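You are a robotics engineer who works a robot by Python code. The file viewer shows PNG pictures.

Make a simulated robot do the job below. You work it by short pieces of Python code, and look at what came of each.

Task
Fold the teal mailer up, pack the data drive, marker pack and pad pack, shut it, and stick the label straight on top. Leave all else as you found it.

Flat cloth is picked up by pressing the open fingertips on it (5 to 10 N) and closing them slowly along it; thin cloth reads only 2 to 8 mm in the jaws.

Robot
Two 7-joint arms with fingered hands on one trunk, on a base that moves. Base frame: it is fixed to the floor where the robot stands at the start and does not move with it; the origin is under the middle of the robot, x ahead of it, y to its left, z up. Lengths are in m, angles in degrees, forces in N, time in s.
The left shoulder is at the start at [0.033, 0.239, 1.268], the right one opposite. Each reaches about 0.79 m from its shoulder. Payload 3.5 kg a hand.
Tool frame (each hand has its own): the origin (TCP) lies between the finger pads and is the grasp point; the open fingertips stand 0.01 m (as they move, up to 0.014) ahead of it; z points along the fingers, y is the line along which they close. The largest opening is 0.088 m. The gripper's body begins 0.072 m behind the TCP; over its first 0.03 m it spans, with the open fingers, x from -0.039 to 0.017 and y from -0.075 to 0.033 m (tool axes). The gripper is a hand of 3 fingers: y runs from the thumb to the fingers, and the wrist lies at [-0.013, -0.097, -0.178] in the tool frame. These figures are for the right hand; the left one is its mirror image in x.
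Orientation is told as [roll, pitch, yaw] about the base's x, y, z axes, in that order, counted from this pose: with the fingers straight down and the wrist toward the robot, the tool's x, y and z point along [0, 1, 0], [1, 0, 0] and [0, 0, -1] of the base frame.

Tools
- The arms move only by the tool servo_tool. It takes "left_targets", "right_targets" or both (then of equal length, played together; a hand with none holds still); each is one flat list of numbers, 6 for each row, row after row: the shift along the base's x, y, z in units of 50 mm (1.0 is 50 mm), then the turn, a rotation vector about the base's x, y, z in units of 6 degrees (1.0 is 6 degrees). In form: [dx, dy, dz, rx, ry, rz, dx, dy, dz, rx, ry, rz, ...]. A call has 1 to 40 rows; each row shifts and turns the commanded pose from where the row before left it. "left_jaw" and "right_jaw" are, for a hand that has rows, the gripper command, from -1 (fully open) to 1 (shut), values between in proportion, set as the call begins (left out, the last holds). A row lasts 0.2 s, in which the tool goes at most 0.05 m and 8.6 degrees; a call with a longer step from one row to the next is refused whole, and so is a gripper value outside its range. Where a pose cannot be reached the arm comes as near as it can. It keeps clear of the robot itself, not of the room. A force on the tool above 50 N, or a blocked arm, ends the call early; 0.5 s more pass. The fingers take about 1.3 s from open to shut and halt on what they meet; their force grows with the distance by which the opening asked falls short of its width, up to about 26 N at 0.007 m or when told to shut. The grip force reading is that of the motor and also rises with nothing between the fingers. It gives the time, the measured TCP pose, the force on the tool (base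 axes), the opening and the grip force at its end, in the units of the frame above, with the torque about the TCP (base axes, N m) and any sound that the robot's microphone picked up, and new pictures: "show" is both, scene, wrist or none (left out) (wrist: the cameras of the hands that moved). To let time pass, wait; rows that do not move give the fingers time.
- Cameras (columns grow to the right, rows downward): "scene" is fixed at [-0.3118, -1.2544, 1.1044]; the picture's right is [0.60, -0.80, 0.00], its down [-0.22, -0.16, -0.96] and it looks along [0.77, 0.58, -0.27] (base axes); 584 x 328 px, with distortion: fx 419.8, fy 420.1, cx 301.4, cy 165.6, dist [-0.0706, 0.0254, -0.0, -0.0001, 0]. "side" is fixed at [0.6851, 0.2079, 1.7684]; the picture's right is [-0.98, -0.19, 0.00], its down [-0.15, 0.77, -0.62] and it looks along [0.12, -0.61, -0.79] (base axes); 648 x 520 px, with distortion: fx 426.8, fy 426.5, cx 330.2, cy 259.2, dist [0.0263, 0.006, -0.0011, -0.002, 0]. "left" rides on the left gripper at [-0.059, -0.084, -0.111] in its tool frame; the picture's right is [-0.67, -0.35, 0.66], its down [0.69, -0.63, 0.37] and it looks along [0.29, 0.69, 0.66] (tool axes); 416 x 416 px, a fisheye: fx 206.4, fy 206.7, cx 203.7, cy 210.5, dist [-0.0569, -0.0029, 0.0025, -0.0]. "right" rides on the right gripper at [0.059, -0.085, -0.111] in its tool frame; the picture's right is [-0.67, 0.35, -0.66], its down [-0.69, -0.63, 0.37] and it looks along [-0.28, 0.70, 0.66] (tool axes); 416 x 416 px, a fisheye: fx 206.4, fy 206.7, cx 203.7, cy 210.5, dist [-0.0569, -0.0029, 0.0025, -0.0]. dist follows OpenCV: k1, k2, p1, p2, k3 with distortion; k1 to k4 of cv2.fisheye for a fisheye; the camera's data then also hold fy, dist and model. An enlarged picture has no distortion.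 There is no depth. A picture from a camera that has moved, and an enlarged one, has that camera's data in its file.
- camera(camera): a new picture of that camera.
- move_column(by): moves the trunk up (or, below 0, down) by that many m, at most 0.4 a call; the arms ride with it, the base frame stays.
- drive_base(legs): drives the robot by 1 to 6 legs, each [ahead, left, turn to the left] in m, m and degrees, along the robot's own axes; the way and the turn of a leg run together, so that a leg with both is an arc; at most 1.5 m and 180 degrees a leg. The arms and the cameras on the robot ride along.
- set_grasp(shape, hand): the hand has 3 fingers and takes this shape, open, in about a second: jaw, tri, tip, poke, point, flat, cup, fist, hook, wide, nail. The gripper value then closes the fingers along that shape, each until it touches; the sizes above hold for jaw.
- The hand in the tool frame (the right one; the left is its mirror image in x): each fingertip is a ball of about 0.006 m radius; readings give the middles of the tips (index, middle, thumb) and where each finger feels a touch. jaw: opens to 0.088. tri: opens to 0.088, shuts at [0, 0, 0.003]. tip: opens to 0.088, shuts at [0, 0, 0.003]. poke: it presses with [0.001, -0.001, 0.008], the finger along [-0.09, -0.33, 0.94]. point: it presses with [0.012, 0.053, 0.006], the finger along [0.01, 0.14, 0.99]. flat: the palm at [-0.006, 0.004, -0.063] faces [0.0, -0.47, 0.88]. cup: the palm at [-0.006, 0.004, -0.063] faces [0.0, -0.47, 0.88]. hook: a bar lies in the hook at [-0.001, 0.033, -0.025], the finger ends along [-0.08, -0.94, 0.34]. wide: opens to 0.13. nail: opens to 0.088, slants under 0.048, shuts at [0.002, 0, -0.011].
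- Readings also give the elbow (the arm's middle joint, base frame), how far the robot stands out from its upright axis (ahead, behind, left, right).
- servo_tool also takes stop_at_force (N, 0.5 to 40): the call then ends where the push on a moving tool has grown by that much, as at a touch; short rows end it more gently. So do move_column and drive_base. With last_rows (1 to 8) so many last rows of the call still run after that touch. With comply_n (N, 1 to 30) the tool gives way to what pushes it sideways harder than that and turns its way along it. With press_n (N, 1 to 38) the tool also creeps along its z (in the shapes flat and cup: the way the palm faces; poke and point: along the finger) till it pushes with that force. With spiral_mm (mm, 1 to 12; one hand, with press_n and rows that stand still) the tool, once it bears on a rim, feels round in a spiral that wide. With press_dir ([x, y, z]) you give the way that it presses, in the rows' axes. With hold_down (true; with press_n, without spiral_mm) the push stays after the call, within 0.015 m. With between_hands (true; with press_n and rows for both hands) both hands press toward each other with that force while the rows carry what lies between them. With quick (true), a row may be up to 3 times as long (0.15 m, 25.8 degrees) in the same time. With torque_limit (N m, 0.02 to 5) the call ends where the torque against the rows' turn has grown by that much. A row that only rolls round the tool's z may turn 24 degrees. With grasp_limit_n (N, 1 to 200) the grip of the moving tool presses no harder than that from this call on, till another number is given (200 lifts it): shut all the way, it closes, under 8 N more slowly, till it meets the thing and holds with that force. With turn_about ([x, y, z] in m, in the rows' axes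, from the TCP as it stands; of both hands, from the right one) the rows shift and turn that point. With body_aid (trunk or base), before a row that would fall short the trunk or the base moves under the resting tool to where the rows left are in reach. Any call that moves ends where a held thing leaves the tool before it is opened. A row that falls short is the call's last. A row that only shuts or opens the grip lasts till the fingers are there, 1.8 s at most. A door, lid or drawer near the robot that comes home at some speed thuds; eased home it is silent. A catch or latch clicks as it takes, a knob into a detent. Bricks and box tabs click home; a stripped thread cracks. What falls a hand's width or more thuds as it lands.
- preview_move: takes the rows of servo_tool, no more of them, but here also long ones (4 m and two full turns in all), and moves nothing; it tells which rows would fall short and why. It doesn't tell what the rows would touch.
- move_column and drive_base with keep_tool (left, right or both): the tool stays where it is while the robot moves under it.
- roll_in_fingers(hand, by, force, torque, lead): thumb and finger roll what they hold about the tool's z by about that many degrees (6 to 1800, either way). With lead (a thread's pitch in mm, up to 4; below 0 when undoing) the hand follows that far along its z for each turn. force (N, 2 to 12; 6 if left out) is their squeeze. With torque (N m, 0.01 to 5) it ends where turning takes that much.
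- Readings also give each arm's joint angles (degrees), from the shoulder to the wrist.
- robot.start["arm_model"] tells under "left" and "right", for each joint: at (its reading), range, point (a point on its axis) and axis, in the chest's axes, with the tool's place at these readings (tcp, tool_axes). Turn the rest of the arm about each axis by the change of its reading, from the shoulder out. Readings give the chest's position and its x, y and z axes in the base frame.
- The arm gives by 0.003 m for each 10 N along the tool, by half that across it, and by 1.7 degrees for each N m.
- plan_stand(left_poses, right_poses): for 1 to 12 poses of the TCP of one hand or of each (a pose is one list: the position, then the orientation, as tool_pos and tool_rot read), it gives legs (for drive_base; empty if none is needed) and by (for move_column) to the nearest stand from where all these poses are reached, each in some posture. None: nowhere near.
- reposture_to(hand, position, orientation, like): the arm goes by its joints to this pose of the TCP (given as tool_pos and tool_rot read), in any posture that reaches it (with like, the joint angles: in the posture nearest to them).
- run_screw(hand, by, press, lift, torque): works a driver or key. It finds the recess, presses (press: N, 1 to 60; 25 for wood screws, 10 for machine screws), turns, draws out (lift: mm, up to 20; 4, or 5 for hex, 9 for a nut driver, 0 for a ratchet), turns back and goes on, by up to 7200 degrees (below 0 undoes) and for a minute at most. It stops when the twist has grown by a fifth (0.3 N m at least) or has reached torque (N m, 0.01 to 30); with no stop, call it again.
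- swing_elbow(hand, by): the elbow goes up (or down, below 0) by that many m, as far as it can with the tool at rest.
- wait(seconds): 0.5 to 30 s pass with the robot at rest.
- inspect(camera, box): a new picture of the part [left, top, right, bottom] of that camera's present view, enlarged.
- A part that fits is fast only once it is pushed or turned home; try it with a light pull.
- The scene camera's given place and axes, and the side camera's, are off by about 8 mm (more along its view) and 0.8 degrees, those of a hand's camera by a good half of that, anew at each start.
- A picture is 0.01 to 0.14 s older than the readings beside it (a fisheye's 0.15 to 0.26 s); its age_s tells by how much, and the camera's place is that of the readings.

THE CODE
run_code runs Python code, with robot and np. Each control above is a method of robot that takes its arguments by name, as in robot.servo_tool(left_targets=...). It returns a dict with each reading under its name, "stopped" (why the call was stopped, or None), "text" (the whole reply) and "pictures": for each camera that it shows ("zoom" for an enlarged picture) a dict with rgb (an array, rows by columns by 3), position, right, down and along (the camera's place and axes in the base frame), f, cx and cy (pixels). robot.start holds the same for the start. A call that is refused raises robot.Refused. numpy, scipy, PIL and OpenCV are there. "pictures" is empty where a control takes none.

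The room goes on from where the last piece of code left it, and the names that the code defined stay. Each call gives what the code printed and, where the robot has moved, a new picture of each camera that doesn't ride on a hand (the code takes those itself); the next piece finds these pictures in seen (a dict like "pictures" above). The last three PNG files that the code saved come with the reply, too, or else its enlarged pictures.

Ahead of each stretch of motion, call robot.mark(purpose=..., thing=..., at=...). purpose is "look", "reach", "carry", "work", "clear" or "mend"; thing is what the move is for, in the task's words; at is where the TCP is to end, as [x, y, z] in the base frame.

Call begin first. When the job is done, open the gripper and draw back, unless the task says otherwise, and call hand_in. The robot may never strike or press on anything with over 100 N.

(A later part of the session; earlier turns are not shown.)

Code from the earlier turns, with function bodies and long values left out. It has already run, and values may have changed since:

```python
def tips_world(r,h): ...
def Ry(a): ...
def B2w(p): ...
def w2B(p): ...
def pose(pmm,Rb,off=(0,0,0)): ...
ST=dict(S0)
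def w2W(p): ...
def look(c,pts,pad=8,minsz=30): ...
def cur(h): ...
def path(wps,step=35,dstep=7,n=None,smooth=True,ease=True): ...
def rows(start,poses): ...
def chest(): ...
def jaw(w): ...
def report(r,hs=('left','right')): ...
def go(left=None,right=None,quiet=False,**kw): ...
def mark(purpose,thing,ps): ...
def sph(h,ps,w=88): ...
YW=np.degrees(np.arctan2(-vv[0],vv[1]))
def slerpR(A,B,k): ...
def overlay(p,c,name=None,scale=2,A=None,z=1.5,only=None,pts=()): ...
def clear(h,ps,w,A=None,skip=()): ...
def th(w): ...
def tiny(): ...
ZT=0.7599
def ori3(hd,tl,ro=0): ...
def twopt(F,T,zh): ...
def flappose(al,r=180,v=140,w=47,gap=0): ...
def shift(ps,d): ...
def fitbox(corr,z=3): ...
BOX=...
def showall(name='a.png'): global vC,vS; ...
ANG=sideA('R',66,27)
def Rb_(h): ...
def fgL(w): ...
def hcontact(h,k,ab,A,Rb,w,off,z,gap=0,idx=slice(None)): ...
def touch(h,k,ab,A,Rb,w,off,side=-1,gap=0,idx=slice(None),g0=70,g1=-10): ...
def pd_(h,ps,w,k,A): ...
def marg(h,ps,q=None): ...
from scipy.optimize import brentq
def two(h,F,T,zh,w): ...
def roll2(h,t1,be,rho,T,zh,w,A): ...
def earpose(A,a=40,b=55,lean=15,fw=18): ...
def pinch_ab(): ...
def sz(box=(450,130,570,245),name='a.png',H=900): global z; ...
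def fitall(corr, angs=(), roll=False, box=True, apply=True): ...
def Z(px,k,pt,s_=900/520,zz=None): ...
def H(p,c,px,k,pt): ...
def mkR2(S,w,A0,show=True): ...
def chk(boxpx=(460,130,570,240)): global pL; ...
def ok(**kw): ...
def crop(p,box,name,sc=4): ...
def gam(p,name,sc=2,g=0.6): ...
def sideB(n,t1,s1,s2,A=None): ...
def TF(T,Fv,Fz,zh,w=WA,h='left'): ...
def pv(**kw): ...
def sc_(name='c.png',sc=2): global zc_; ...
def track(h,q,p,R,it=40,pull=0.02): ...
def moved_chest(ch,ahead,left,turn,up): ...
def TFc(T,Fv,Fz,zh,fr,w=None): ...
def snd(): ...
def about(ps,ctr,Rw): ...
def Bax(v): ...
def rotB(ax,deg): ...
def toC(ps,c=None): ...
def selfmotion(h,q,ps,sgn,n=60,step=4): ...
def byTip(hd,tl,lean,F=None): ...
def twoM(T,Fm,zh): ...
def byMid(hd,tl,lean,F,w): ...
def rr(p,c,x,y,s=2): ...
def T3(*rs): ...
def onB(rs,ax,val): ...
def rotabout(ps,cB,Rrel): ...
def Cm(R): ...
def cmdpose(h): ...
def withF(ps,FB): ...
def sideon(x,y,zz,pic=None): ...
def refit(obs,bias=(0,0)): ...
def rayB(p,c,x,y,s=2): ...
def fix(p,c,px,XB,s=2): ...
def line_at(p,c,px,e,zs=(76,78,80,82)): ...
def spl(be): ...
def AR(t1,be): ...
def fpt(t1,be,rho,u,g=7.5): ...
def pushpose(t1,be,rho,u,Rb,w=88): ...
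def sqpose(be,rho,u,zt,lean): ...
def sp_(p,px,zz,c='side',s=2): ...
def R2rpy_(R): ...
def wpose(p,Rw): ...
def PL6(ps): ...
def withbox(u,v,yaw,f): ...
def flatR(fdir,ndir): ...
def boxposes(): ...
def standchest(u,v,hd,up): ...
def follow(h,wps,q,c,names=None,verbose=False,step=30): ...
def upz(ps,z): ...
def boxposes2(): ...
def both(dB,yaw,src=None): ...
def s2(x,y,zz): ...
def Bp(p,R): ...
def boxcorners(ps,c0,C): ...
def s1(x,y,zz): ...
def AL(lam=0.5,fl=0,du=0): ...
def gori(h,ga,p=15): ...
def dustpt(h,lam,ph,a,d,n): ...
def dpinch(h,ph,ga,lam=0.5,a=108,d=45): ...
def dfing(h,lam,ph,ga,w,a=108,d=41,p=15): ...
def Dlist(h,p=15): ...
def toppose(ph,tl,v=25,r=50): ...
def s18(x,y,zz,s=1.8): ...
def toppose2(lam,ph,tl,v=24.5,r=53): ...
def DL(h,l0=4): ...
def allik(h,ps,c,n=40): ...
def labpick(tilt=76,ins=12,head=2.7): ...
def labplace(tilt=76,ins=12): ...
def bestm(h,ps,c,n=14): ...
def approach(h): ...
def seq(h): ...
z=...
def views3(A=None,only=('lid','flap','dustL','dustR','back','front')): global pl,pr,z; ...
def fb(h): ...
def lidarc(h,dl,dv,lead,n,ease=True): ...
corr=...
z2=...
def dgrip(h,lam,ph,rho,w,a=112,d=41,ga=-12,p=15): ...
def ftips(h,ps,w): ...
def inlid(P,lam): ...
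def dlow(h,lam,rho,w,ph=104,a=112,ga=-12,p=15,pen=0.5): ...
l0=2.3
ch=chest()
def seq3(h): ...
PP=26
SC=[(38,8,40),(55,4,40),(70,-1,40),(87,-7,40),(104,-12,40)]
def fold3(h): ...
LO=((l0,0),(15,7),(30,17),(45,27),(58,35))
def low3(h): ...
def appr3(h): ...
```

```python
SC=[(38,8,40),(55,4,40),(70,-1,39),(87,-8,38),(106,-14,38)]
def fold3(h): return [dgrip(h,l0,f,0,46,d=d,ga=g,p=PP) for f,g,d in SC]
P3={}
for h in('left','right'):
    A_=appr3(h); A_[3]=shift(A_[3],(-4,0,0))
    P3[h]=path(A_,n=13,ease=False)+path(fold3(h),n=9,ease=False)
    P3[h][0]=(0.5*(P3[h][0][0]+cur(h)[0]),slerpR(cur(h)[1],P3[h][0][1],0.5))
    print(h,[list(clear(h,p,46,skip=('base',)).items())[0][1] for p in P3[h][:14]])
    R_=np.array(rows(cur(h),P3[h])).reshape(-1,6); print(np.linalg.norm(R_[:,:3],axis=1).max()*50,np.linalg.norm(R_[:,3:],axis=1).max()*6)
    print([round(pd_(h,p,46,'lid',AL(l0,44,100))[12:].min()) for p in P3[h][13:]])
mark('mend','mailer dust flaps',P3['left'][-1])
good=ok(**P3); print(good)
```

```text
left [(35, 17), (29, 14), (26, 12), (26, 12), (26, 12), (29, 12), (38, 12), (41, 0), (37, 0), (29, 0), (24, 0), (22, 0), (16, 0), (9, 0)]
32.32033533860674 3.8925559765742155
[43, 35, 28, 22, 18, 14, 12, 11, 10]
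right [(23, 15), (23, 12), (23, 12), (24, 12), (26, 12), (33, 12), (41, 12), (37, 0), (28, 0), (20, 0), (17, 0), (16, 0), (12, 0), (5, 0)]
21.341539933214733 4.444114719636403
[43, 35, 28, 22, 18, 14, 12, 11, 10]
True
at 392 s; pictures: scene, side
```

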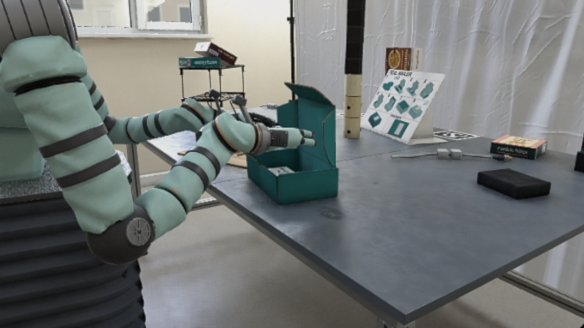

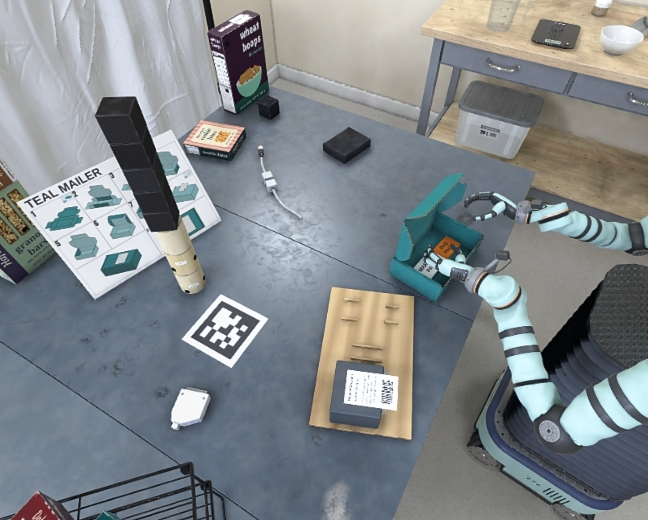

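```python
def fold3(h):
    off=[6,6,4,2,0] if h=='left' else [0]*5
    return [dgrip(h,l0,f+o,0,46,d=d,ga=g,p=PP) for (f,g,d),o in zip(SC,off)]
P3={}
for h in('left','right'):
    A_=appr3(h); A_[3]=shift(A_[3],(-4,0,0)); P3[h]=path(A_,n=12)
    print(h,[list(clear(h,p,46,skip=('base',)).items())[0][1] for p in P3[h]])
mark('mend','mailer dust flaps',P3['left'][-1])
if ok(**P3): r=go(**P3)
print([w2B(P3[h][-1][0]).round(1) for h in P3])
views3()
```

```text
left [(33, 17), (30, 14), (26, 12), (26, 12), (27, 12), (32, 12), (42, 0), (37, 0), (29, 0), (24, 0), (19, 0), (13, 0)]
right [(24, 14), (23, 12), (23, 12), (24, 12), (27, 12), (37, 12), (39, 0), (28, 0), (19, 0), (17, 0), (16, 0), (12, 0)]
t 395.9 stopped None
left B [ 82.5 149.3 185.9] z [ 0.12 -0.89 -0.44] y [0.99 0.14 0.  ] F_B [ 0.  -0.4  0.7] w 0.046 grip 0.1 q [ 81.  60. -94.  68.  14.  25. 138.]
    tips [[110.6, 147.5, 187.8], [111.5, 155.2, 177.2], [52.7, 143.8, 184.8]]
right B [  84.6 -150.1  184.7] z [ 0.12  0.89 -0.44] y [ 0.99 -0.14  0.  ] F_B [ 1.  -0.1 -0.5] w 0.0448 grip 0.0 q [ 65.  55. -64.  84.  61. -12.  96.]
    tips [[113.2, -148.4, 189.3], [112.2, -156.5, 174.5], [56.6, -144.4, 184.0]]
   | left joints allow a turn about the tool's z of: [50.0, -30.0]
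   | right joints allow a turn about the tool's z of: [110.0, -80.0]
[array([ 79.9, 148.9, 186.7]), array([  83.7, -150.9,  186.8])]
at 396 s; pictures: scene, side, a.png, c.png
```

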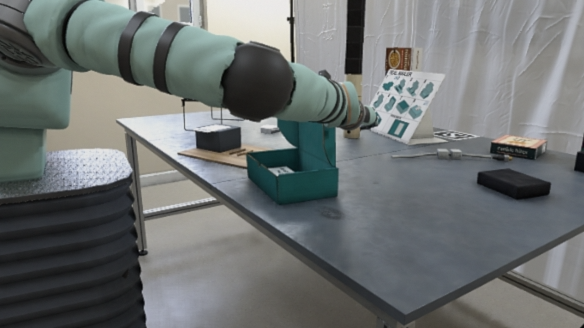

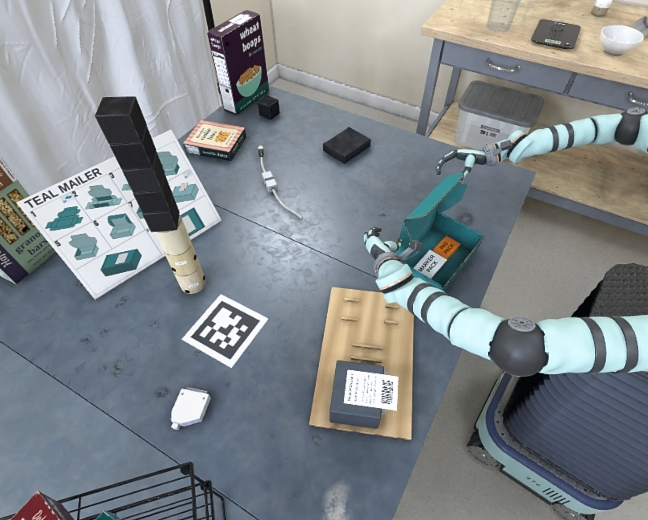

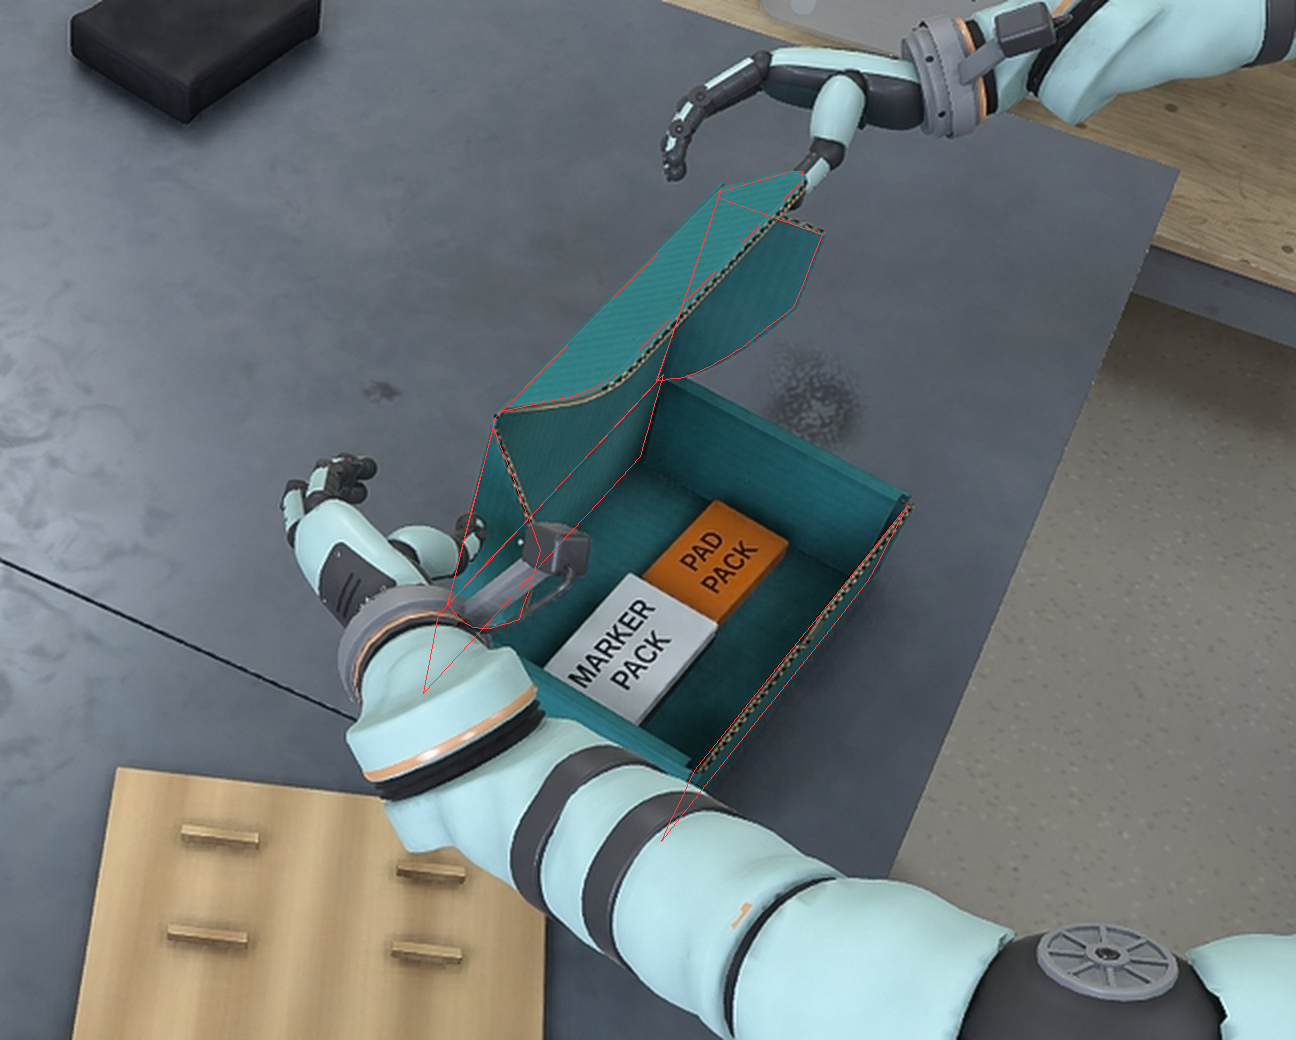

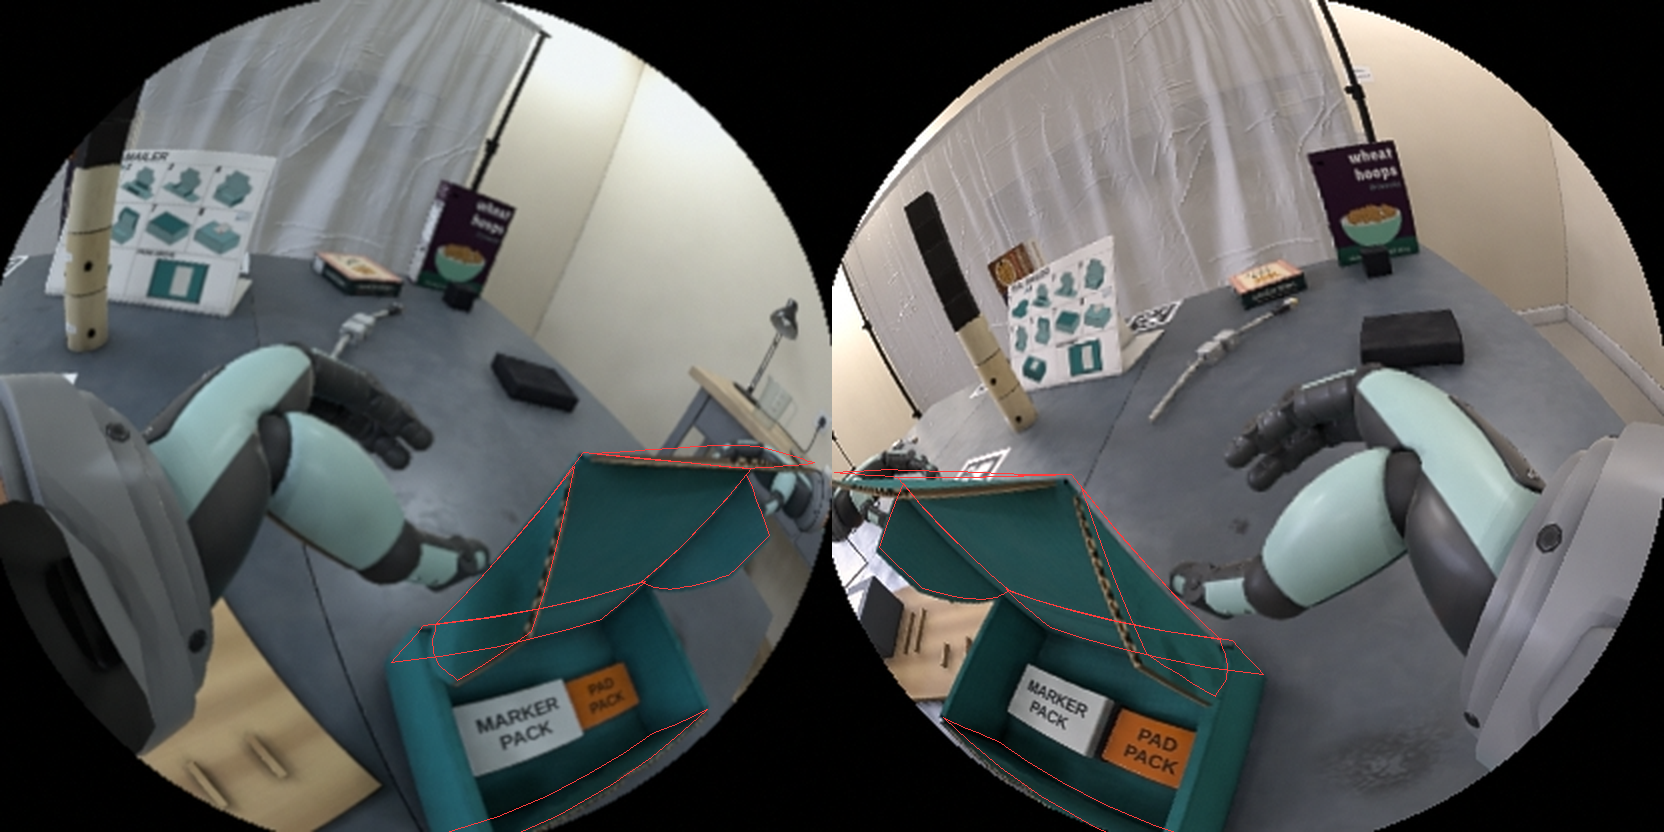

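```python
P3={h:path([cur(h)]+fold3(h)[1:],n=10) for h in('left','right')}
mark('work','mailer dust flaps',P3['left'][-1])
if ok(**P3): r=go(**P3)
print([w2B(P3[h][-1][0]).round(1) for h in P3])
views3(AL(l0,44,102))
```

```text
t 398.4 stopped None
left B [ 62.  102.4 186.7] z [-0.22 -0.87 -0.44] y [ 0.97 -0.25  0.  ] F_B [-1.   2.5  0.3] w 0.0481 grip 0.0 q [  85.   48. -100.   49.   -1.   58.  132.]
    tips [[87.4, 90.2, 188.7], [91.1, 97.0, 178.0], [32.2, 106.1, 185.1]]
right B [  61.3 -102.   186.2] z [-0.23  0.87 -0.44] y [ 0.97  0.25 -0.01] F_B [ 0.1 -2.5  0. ] w 0.0456 grip 0.0 q [  99.   46. -121.   70.   46.   36.  114.]
    tips [[87.1, -89.7, 190.6], [89.2, -97.6, 175.7], [30.9, -108.2, 185.8]]
   | left_touch: [-, -, [-0.0019, -0.0278, 0.0079]]
   | right_touch: [-, -, [0.002, -0.0308, 0.0082]]
   | left joints allow a turn about the tool's z of: [20.0, -30.0]
   | right joints allow a turn about the tool's z of: [30.0, -50.0]
[array([ 62.5, 100.6, 185.9]), array([  62.5, -100.6,  185.9])]
at 398 s; pictures: scene, side, a.png, c.png
```

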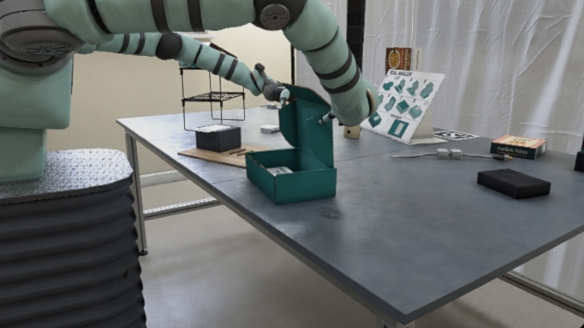

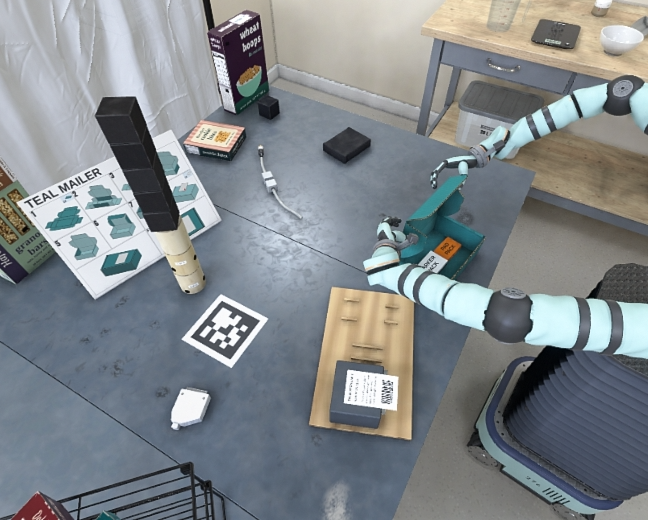

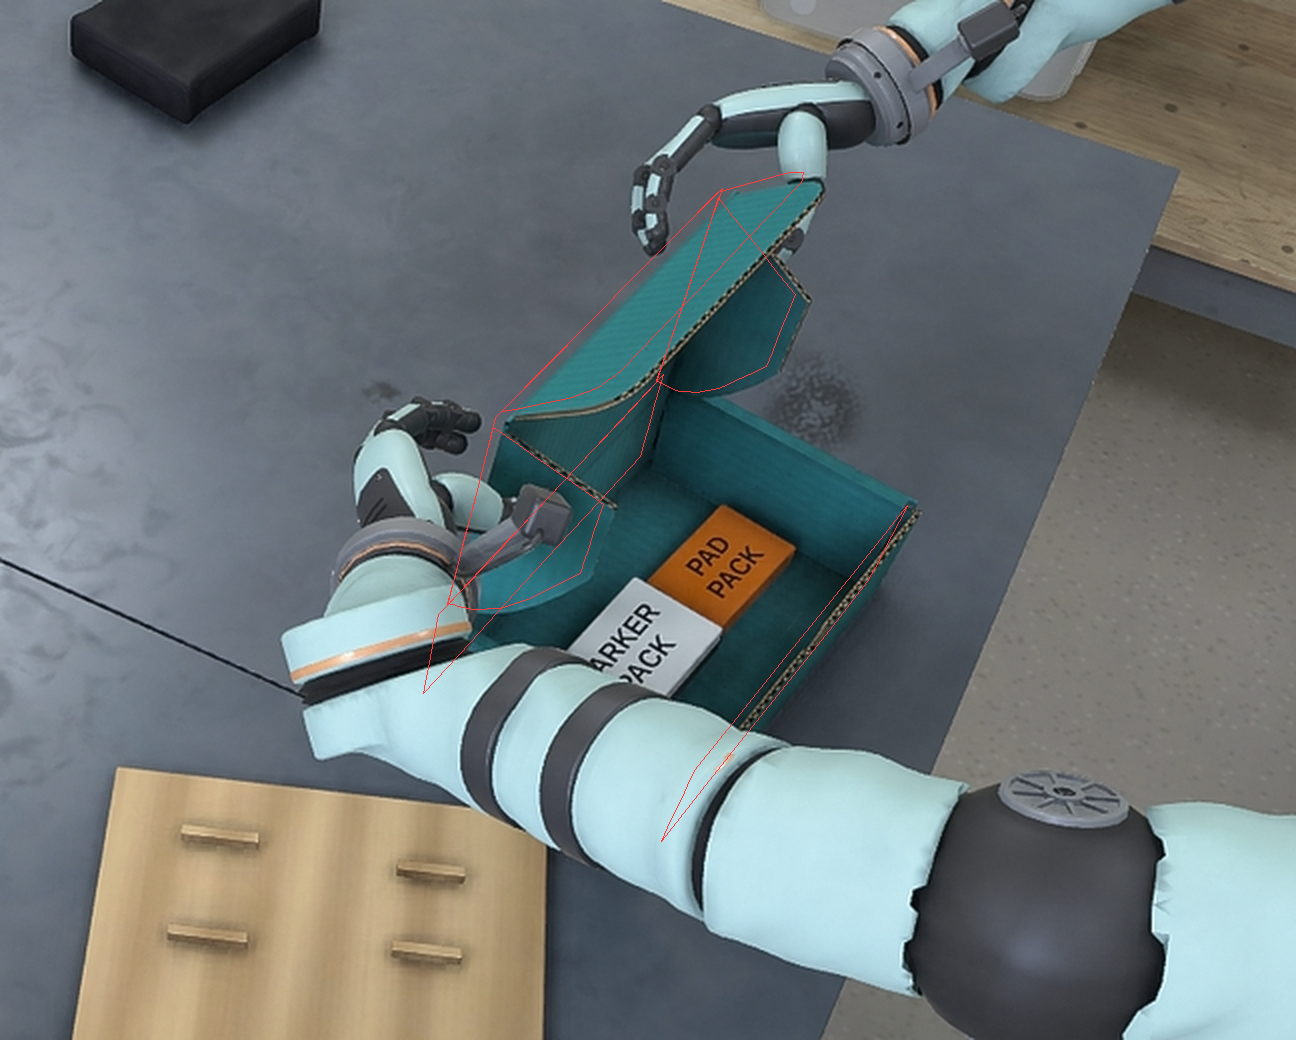

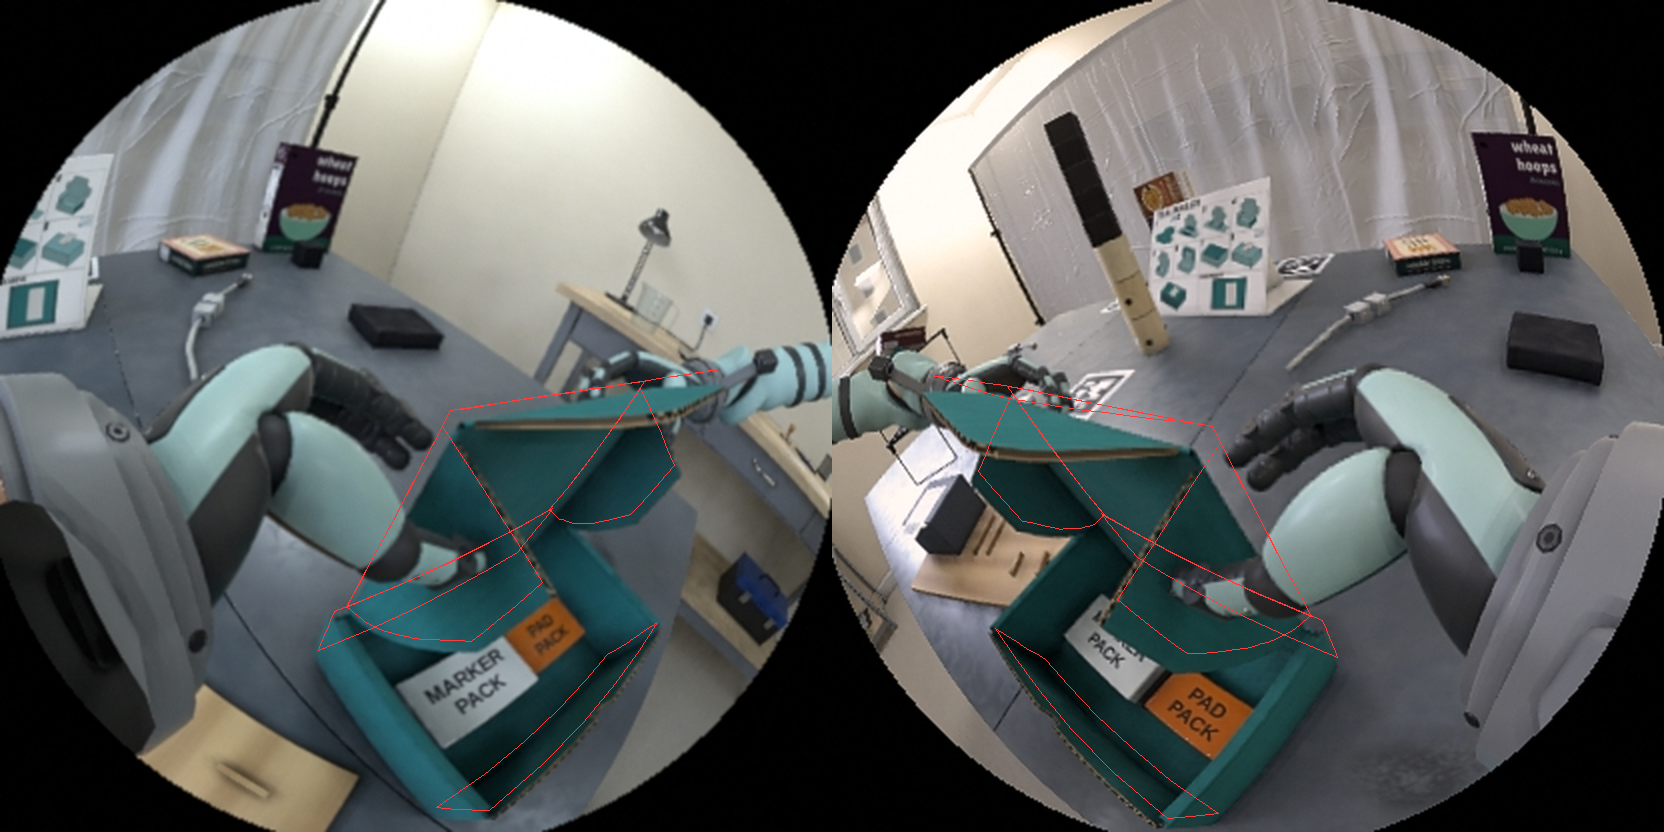

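```python
ANG.update(lid=3,dustL=100,dustR=100)
BOX['o']=B2w(np.array([-5.,0,0])); BOX['o'][2]=ZT
corr=[Z((508,425),'lid',(298,107.5,0),2),Z((735,195),'lid',(298,-107.5,0),2),Z((615,507),'dustL',(269,169,1.5),2),Z((811,299),'dustR',(269,-169,1.5),2),Z((782,370),'dustR',(214,-169,1.5),2),Z((823,187),'flap',(363,-85,1.5),2)]
x=fitall(corr,('lid','flap','dustL','dustR'),box=False,apply=False)
x=fitall(corr,('lid','flap','dustL','dustR'),box=True,apply=False)
z2=look('scene',np.array([B2w(np.array(p,float)) for p in [(-100,-140,0),(-100,140,0),(100,-140,0),(100,140,0),(30,-120,290),(30,120,290)]]))
overlay(z2,'scene','b.png',scale=2,only=['lid','flap','dustL','dustR','front','outR','back'])
overlay(z,'side','a.png',scale=2,only=['lid','flap','dustL','dustR','front','outR','back'])
for h in('left','right'): print(inlid(w2B(tips_world(ST,h)),3).round(1).tolist())
```

```text
du,dv,dyaw,roll [ 0. -0. -0.  0.] {'lid': 3.8, 'flap': 41.7, 'dustL': 106.1, 'dustR': 98.1} res [0.3 0.9 2.2 1.  0.4 3.6]
du,dv,dyaw,roll [ 1.9 -0.1 -0.4  0. ] {'lid': 4.4, 'flap': 40.9, 'dustL': 106.0, 'dustR': 97.5} res [1.  0.7 1.1 1.5 0.5 3.2]
[[113.2, 90.2, -21.9], [102.3, 97.0, -25.0], [112.5, 106.1, 33.4]]
[[115.1, -89.7, -21.7], [100.2, -97.6, -22.9], [113.2, -108.2, 34.7]]
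at 398 s; pictures: b.png, a.png
```

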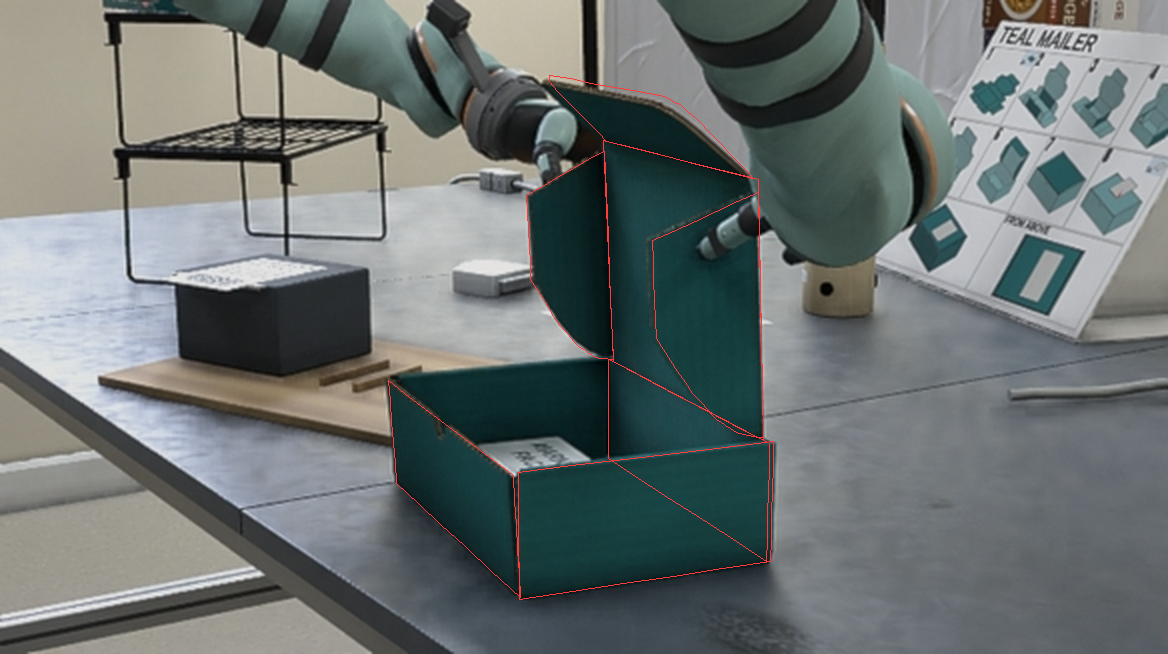

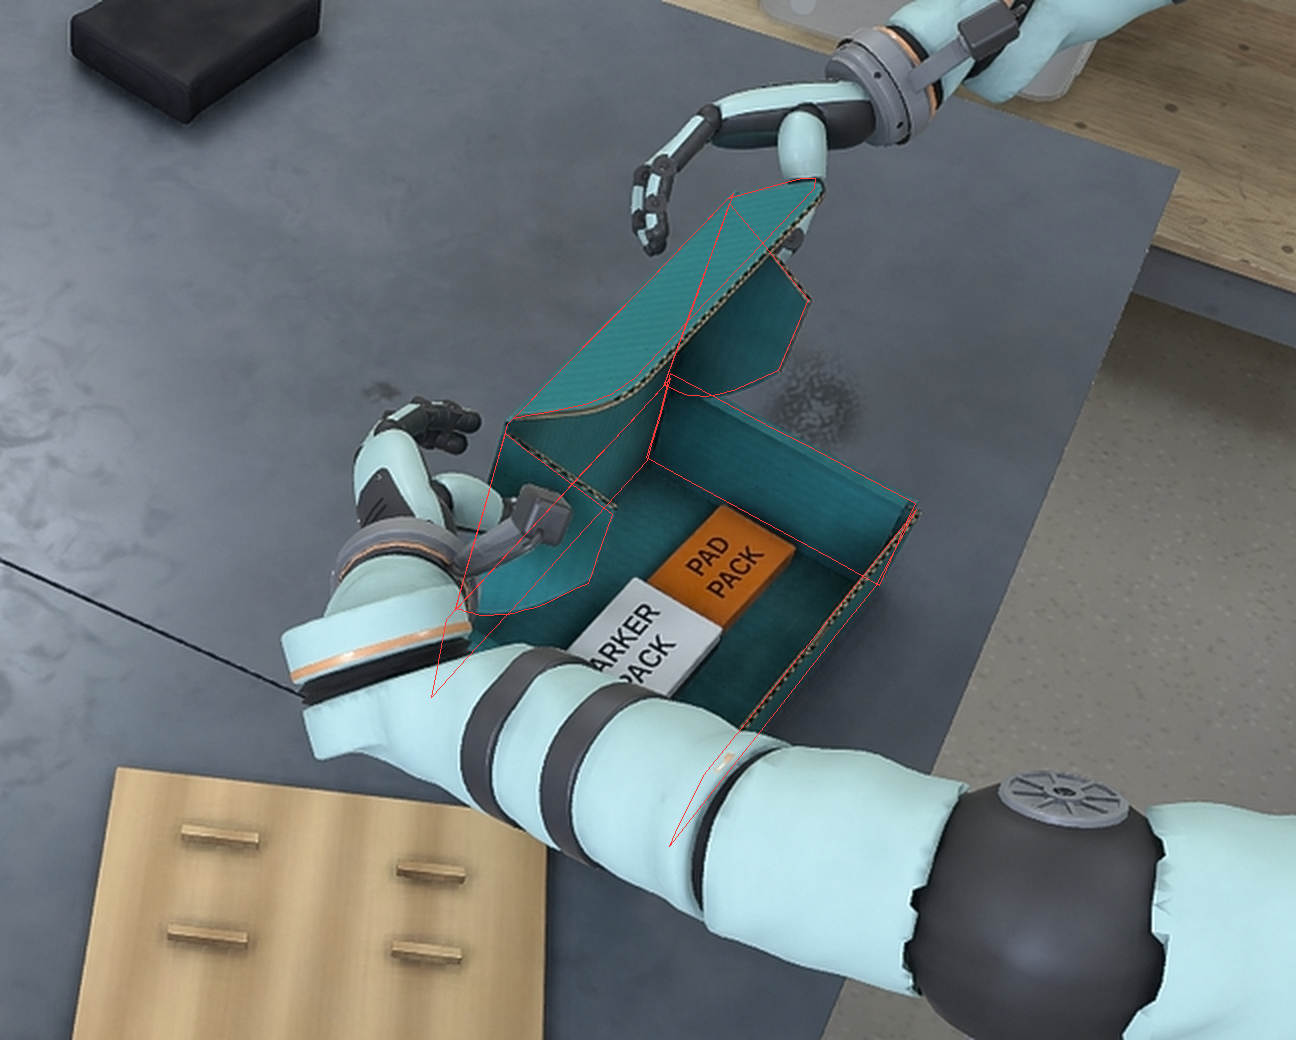

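```python
ANG.update(lid=3.8,flap=43)
def rho_of(l): return float(np.interp(l,[3.8,15,30,45,58],[0,6,17,27,35]))
def lowpose(h,l,a=109,w=34,pen=0.5): return dlow(h,l,rho_of(l),w,ph=107,a=a,ga=-14.5,p=PP,pen=pen)[0]
P4={}
for h in('left','right'):
    first=dgrip(h,3.8,106 if h=='left' else 104,0,35,a=112,d=34,ga=-14.5,p=PP)
    P4[h]=[(0.3*cur(h)[0]+0.7*first[0],first[1]),first,lowpose(h,4,110.5)]+[lowpose(h,l,a) for l,a in((6.5,108.5),(10,108),(14,108),(18.5,108),(23,108),(27,108),(30,108))]
print([w2B(p[0]).round(1).tolist() for p in [cur('left')]+P4['left']])
print(inlid(ftips('left',P4['left'][-1],34),30).round(1).tolist())
mark('work','mailer lid',P4['left'][-1])
if ok(**P4): r=go(**P4,left_jaw=jaw(34),right_jaw=jaw(34))
views3(AL(30,43,102))
```

```text
[[67.0, 102.4, 186.7], [60.8, 102.7, 185.5], [58.1, 102.9, 185.0], [54.6, 101.5, 183.2], [50.1, 101.5, 179.7], [43.9, 101.5, 176.7], [37.4, 101.7, 173.6], [30.3, 101.8, 169.8], [23.4, 101.9, 165.5], [17.6, 102.0, 161.3], [13.5, 102.1, 157.9]]
[[102.2, 91.9, -8.5], [89.1, 96.6, -7.0], [108.1, 106.0, 36.0]]
t 400.9 stopped None
left B [ 13.6 103.  157.9] z [-0.09 -0.87 -0.48] y [ 0.93 -0.25  0.28] F_B [0.1 2.9 0.8] w 0.0252 grip 2.3 q [ 70.  58. -82.  72.   3.  41. 110.]
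    tips [[28.2, 92.9, 166.4], [32.5, 101.1, 154.7], [0.6, 105.9, 153.2]]
right B [  14.1 -102.   159.2] z [-0.08  0.87 -0.49] y [0.93 0.25 0.29] F_B [ 2.4 -1.5  1.3] w 0.0325 grip 8.4 q [ 77.  55. -93.  87.  61.  21.  70.]
    tips [[32.1, -91.9, 168.5], [37.1, -98.4, 155.4], [-6.4, -105.7, 151.7]]
   | left_touch: [[-0.0058, 0.0129, 0.0041], [0.0078, 0.0124, 0.0039], [-0.0014, -0.0107, 0.0057]]
   | right_touch: [[0.005, 0.018, 0.0036], [-0.0089, 0.0157, 0.0041], [0.0031, -0.0242, 0.009]]
   | left joints allow a turn about the tool's z of: [40.0, -60.0]
   | right joints allow a turn about the tool's z of: [10.0, -80.0]
at 401 s; pictures: scene, side, a.png, c.png
```

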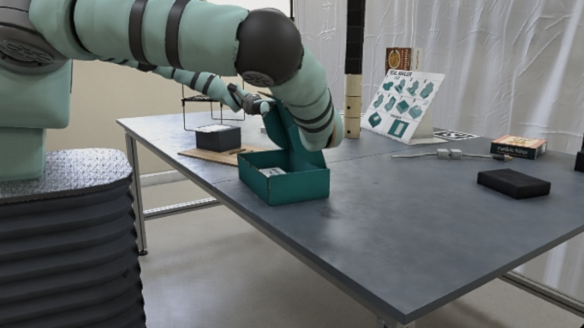

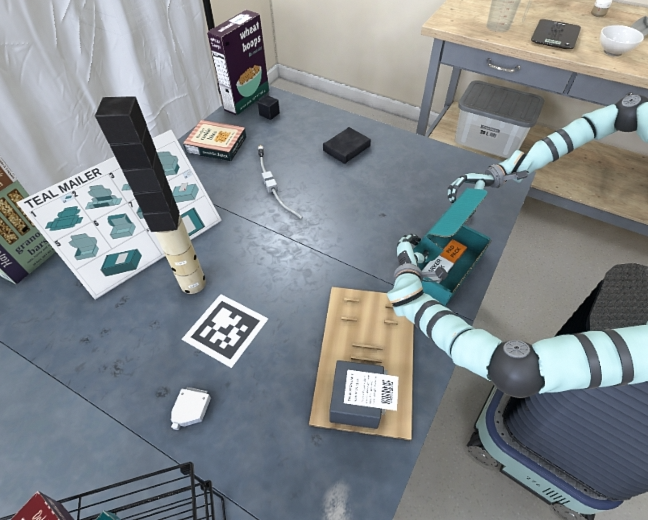

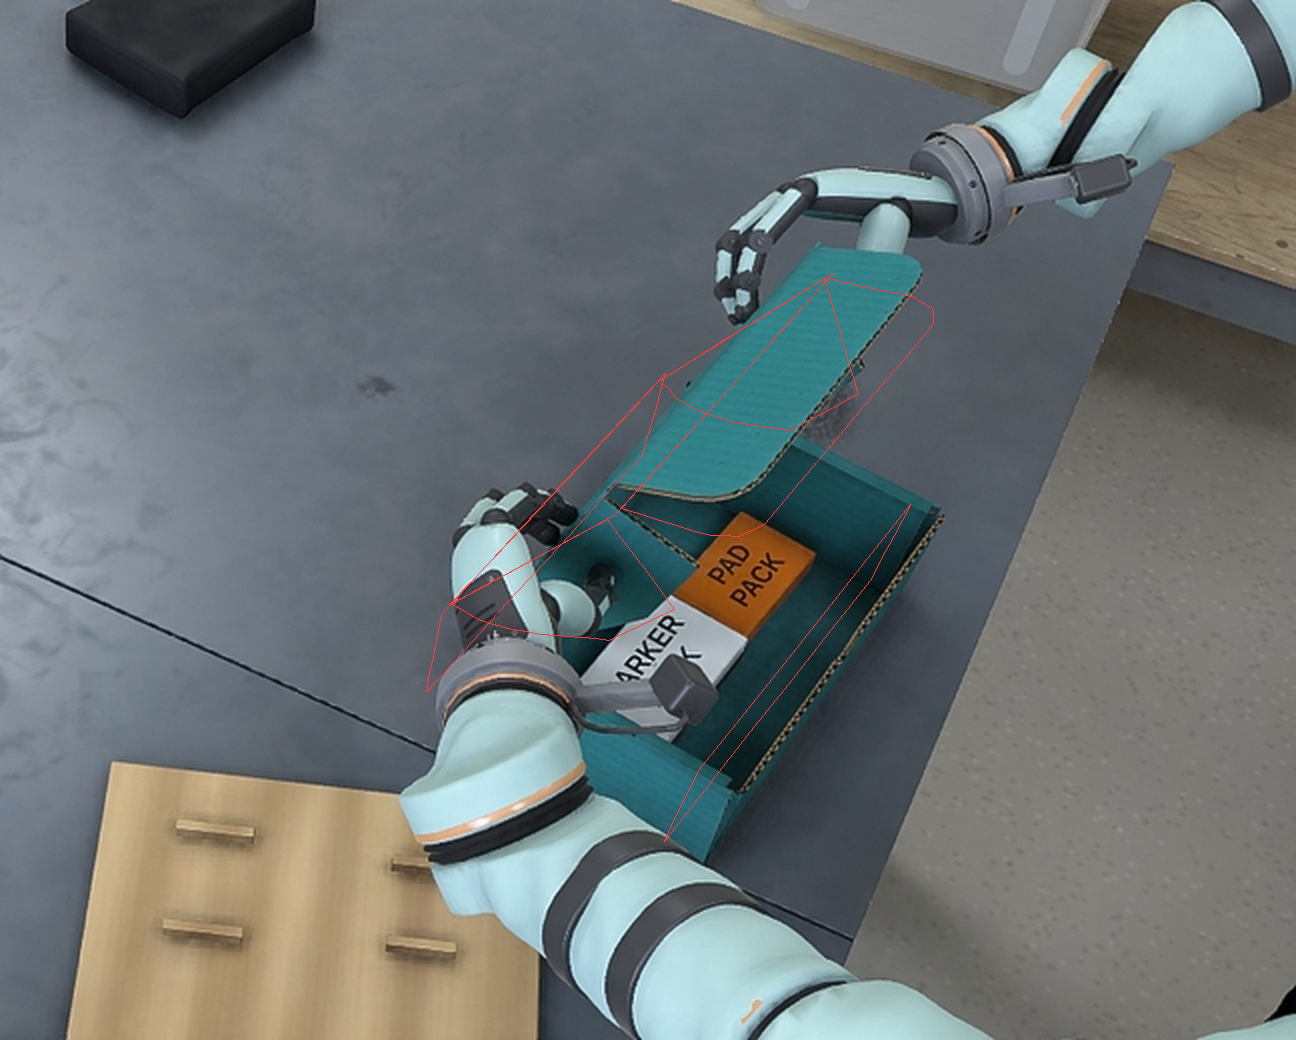

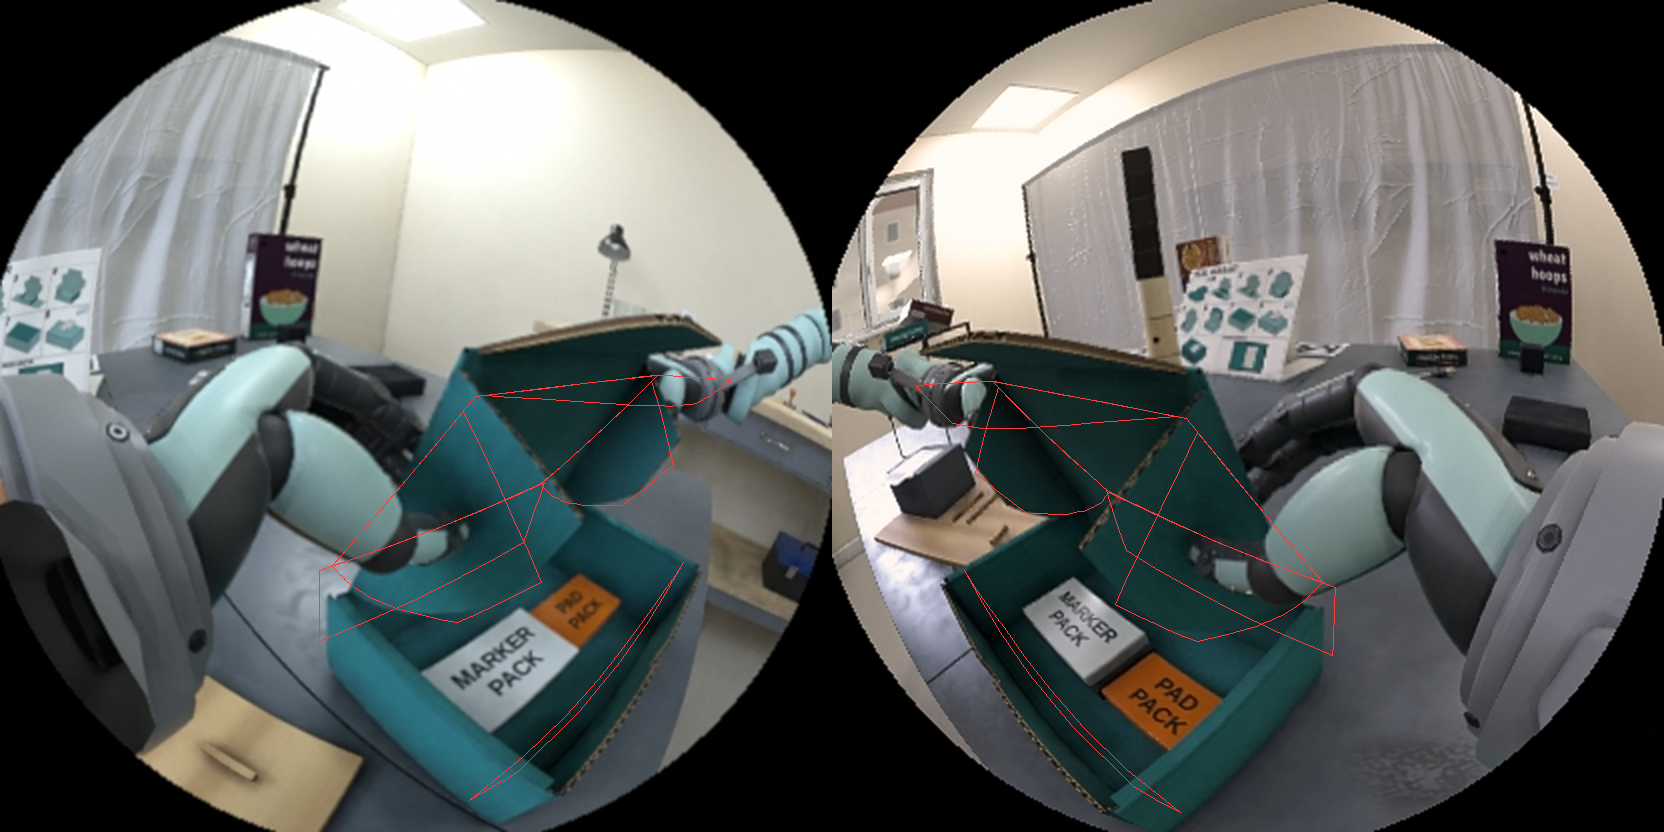

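```python
ANG.update(lid=16,dustL=102,dustR=100)
corr=[Z((941,511),'base',(-78,-118,76),2),Z((706,862),'base',(-78,119.5,2),2),Z((610,486),'lid',(298,107.5,0),2),Z((821,244),'lid',(298,-107.5,0),2),Z((698,565),'dustL',(269,169,1.5),2),Z((863,365),'dustR',(269,-169,1.5),2),Z((921,272),'flap',(363,-85,1.5),2)]
x=fitall(corr,('lid','flap','dustL','dustR'),box=True,apply=True)
BOX['o']=B2w(np.array([1.,1.2,0])); BOX['o'][2]=ZT
print(w2W(BOX['o']),BOX['yaw']-YW)
views3(only=('lid','flap','dustL','dustR','back','front','spL','spR'))
z2=look('scene',np.array([B2w(np.array(p,float)) for p in [(-100,-140,0),(-100,140,0),(100,-140,0),(100,140,0),(30,-120,290),(30,120,290)]]))
overlay(z2,'scene','b.png',scale=2,only=['lid','flap','dustL','dustR','front','outR','back'])
for h in('left','right'): print(inlid(w2B(tips_world(ST,h)),ANG['lid']).round(1).tolist())
```

```text
du,dv,dyaw,roll [-19.5  -2.5   1.4  -0. ] {'lid': 18.3, 'flap': 43.8, 'dustL': 112.1, 'dustR': 107.6} res [3.9 1.8 0.5 1.4 0.7 0.8 0.6]
[ 13.1599 328.7192   0.0198] -8.479884682778128
[[95.9, 93.1, -2.7], [83.4, 101.1, -3.3], [91.9, 106.7, 27.3]]
[[98.0, -91.8, -2.9], [84.1, -98.4, -3.4], [94.3, -104.6, 39.2]]
at 401 s; pictures: a.png, c.png, b.png
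```

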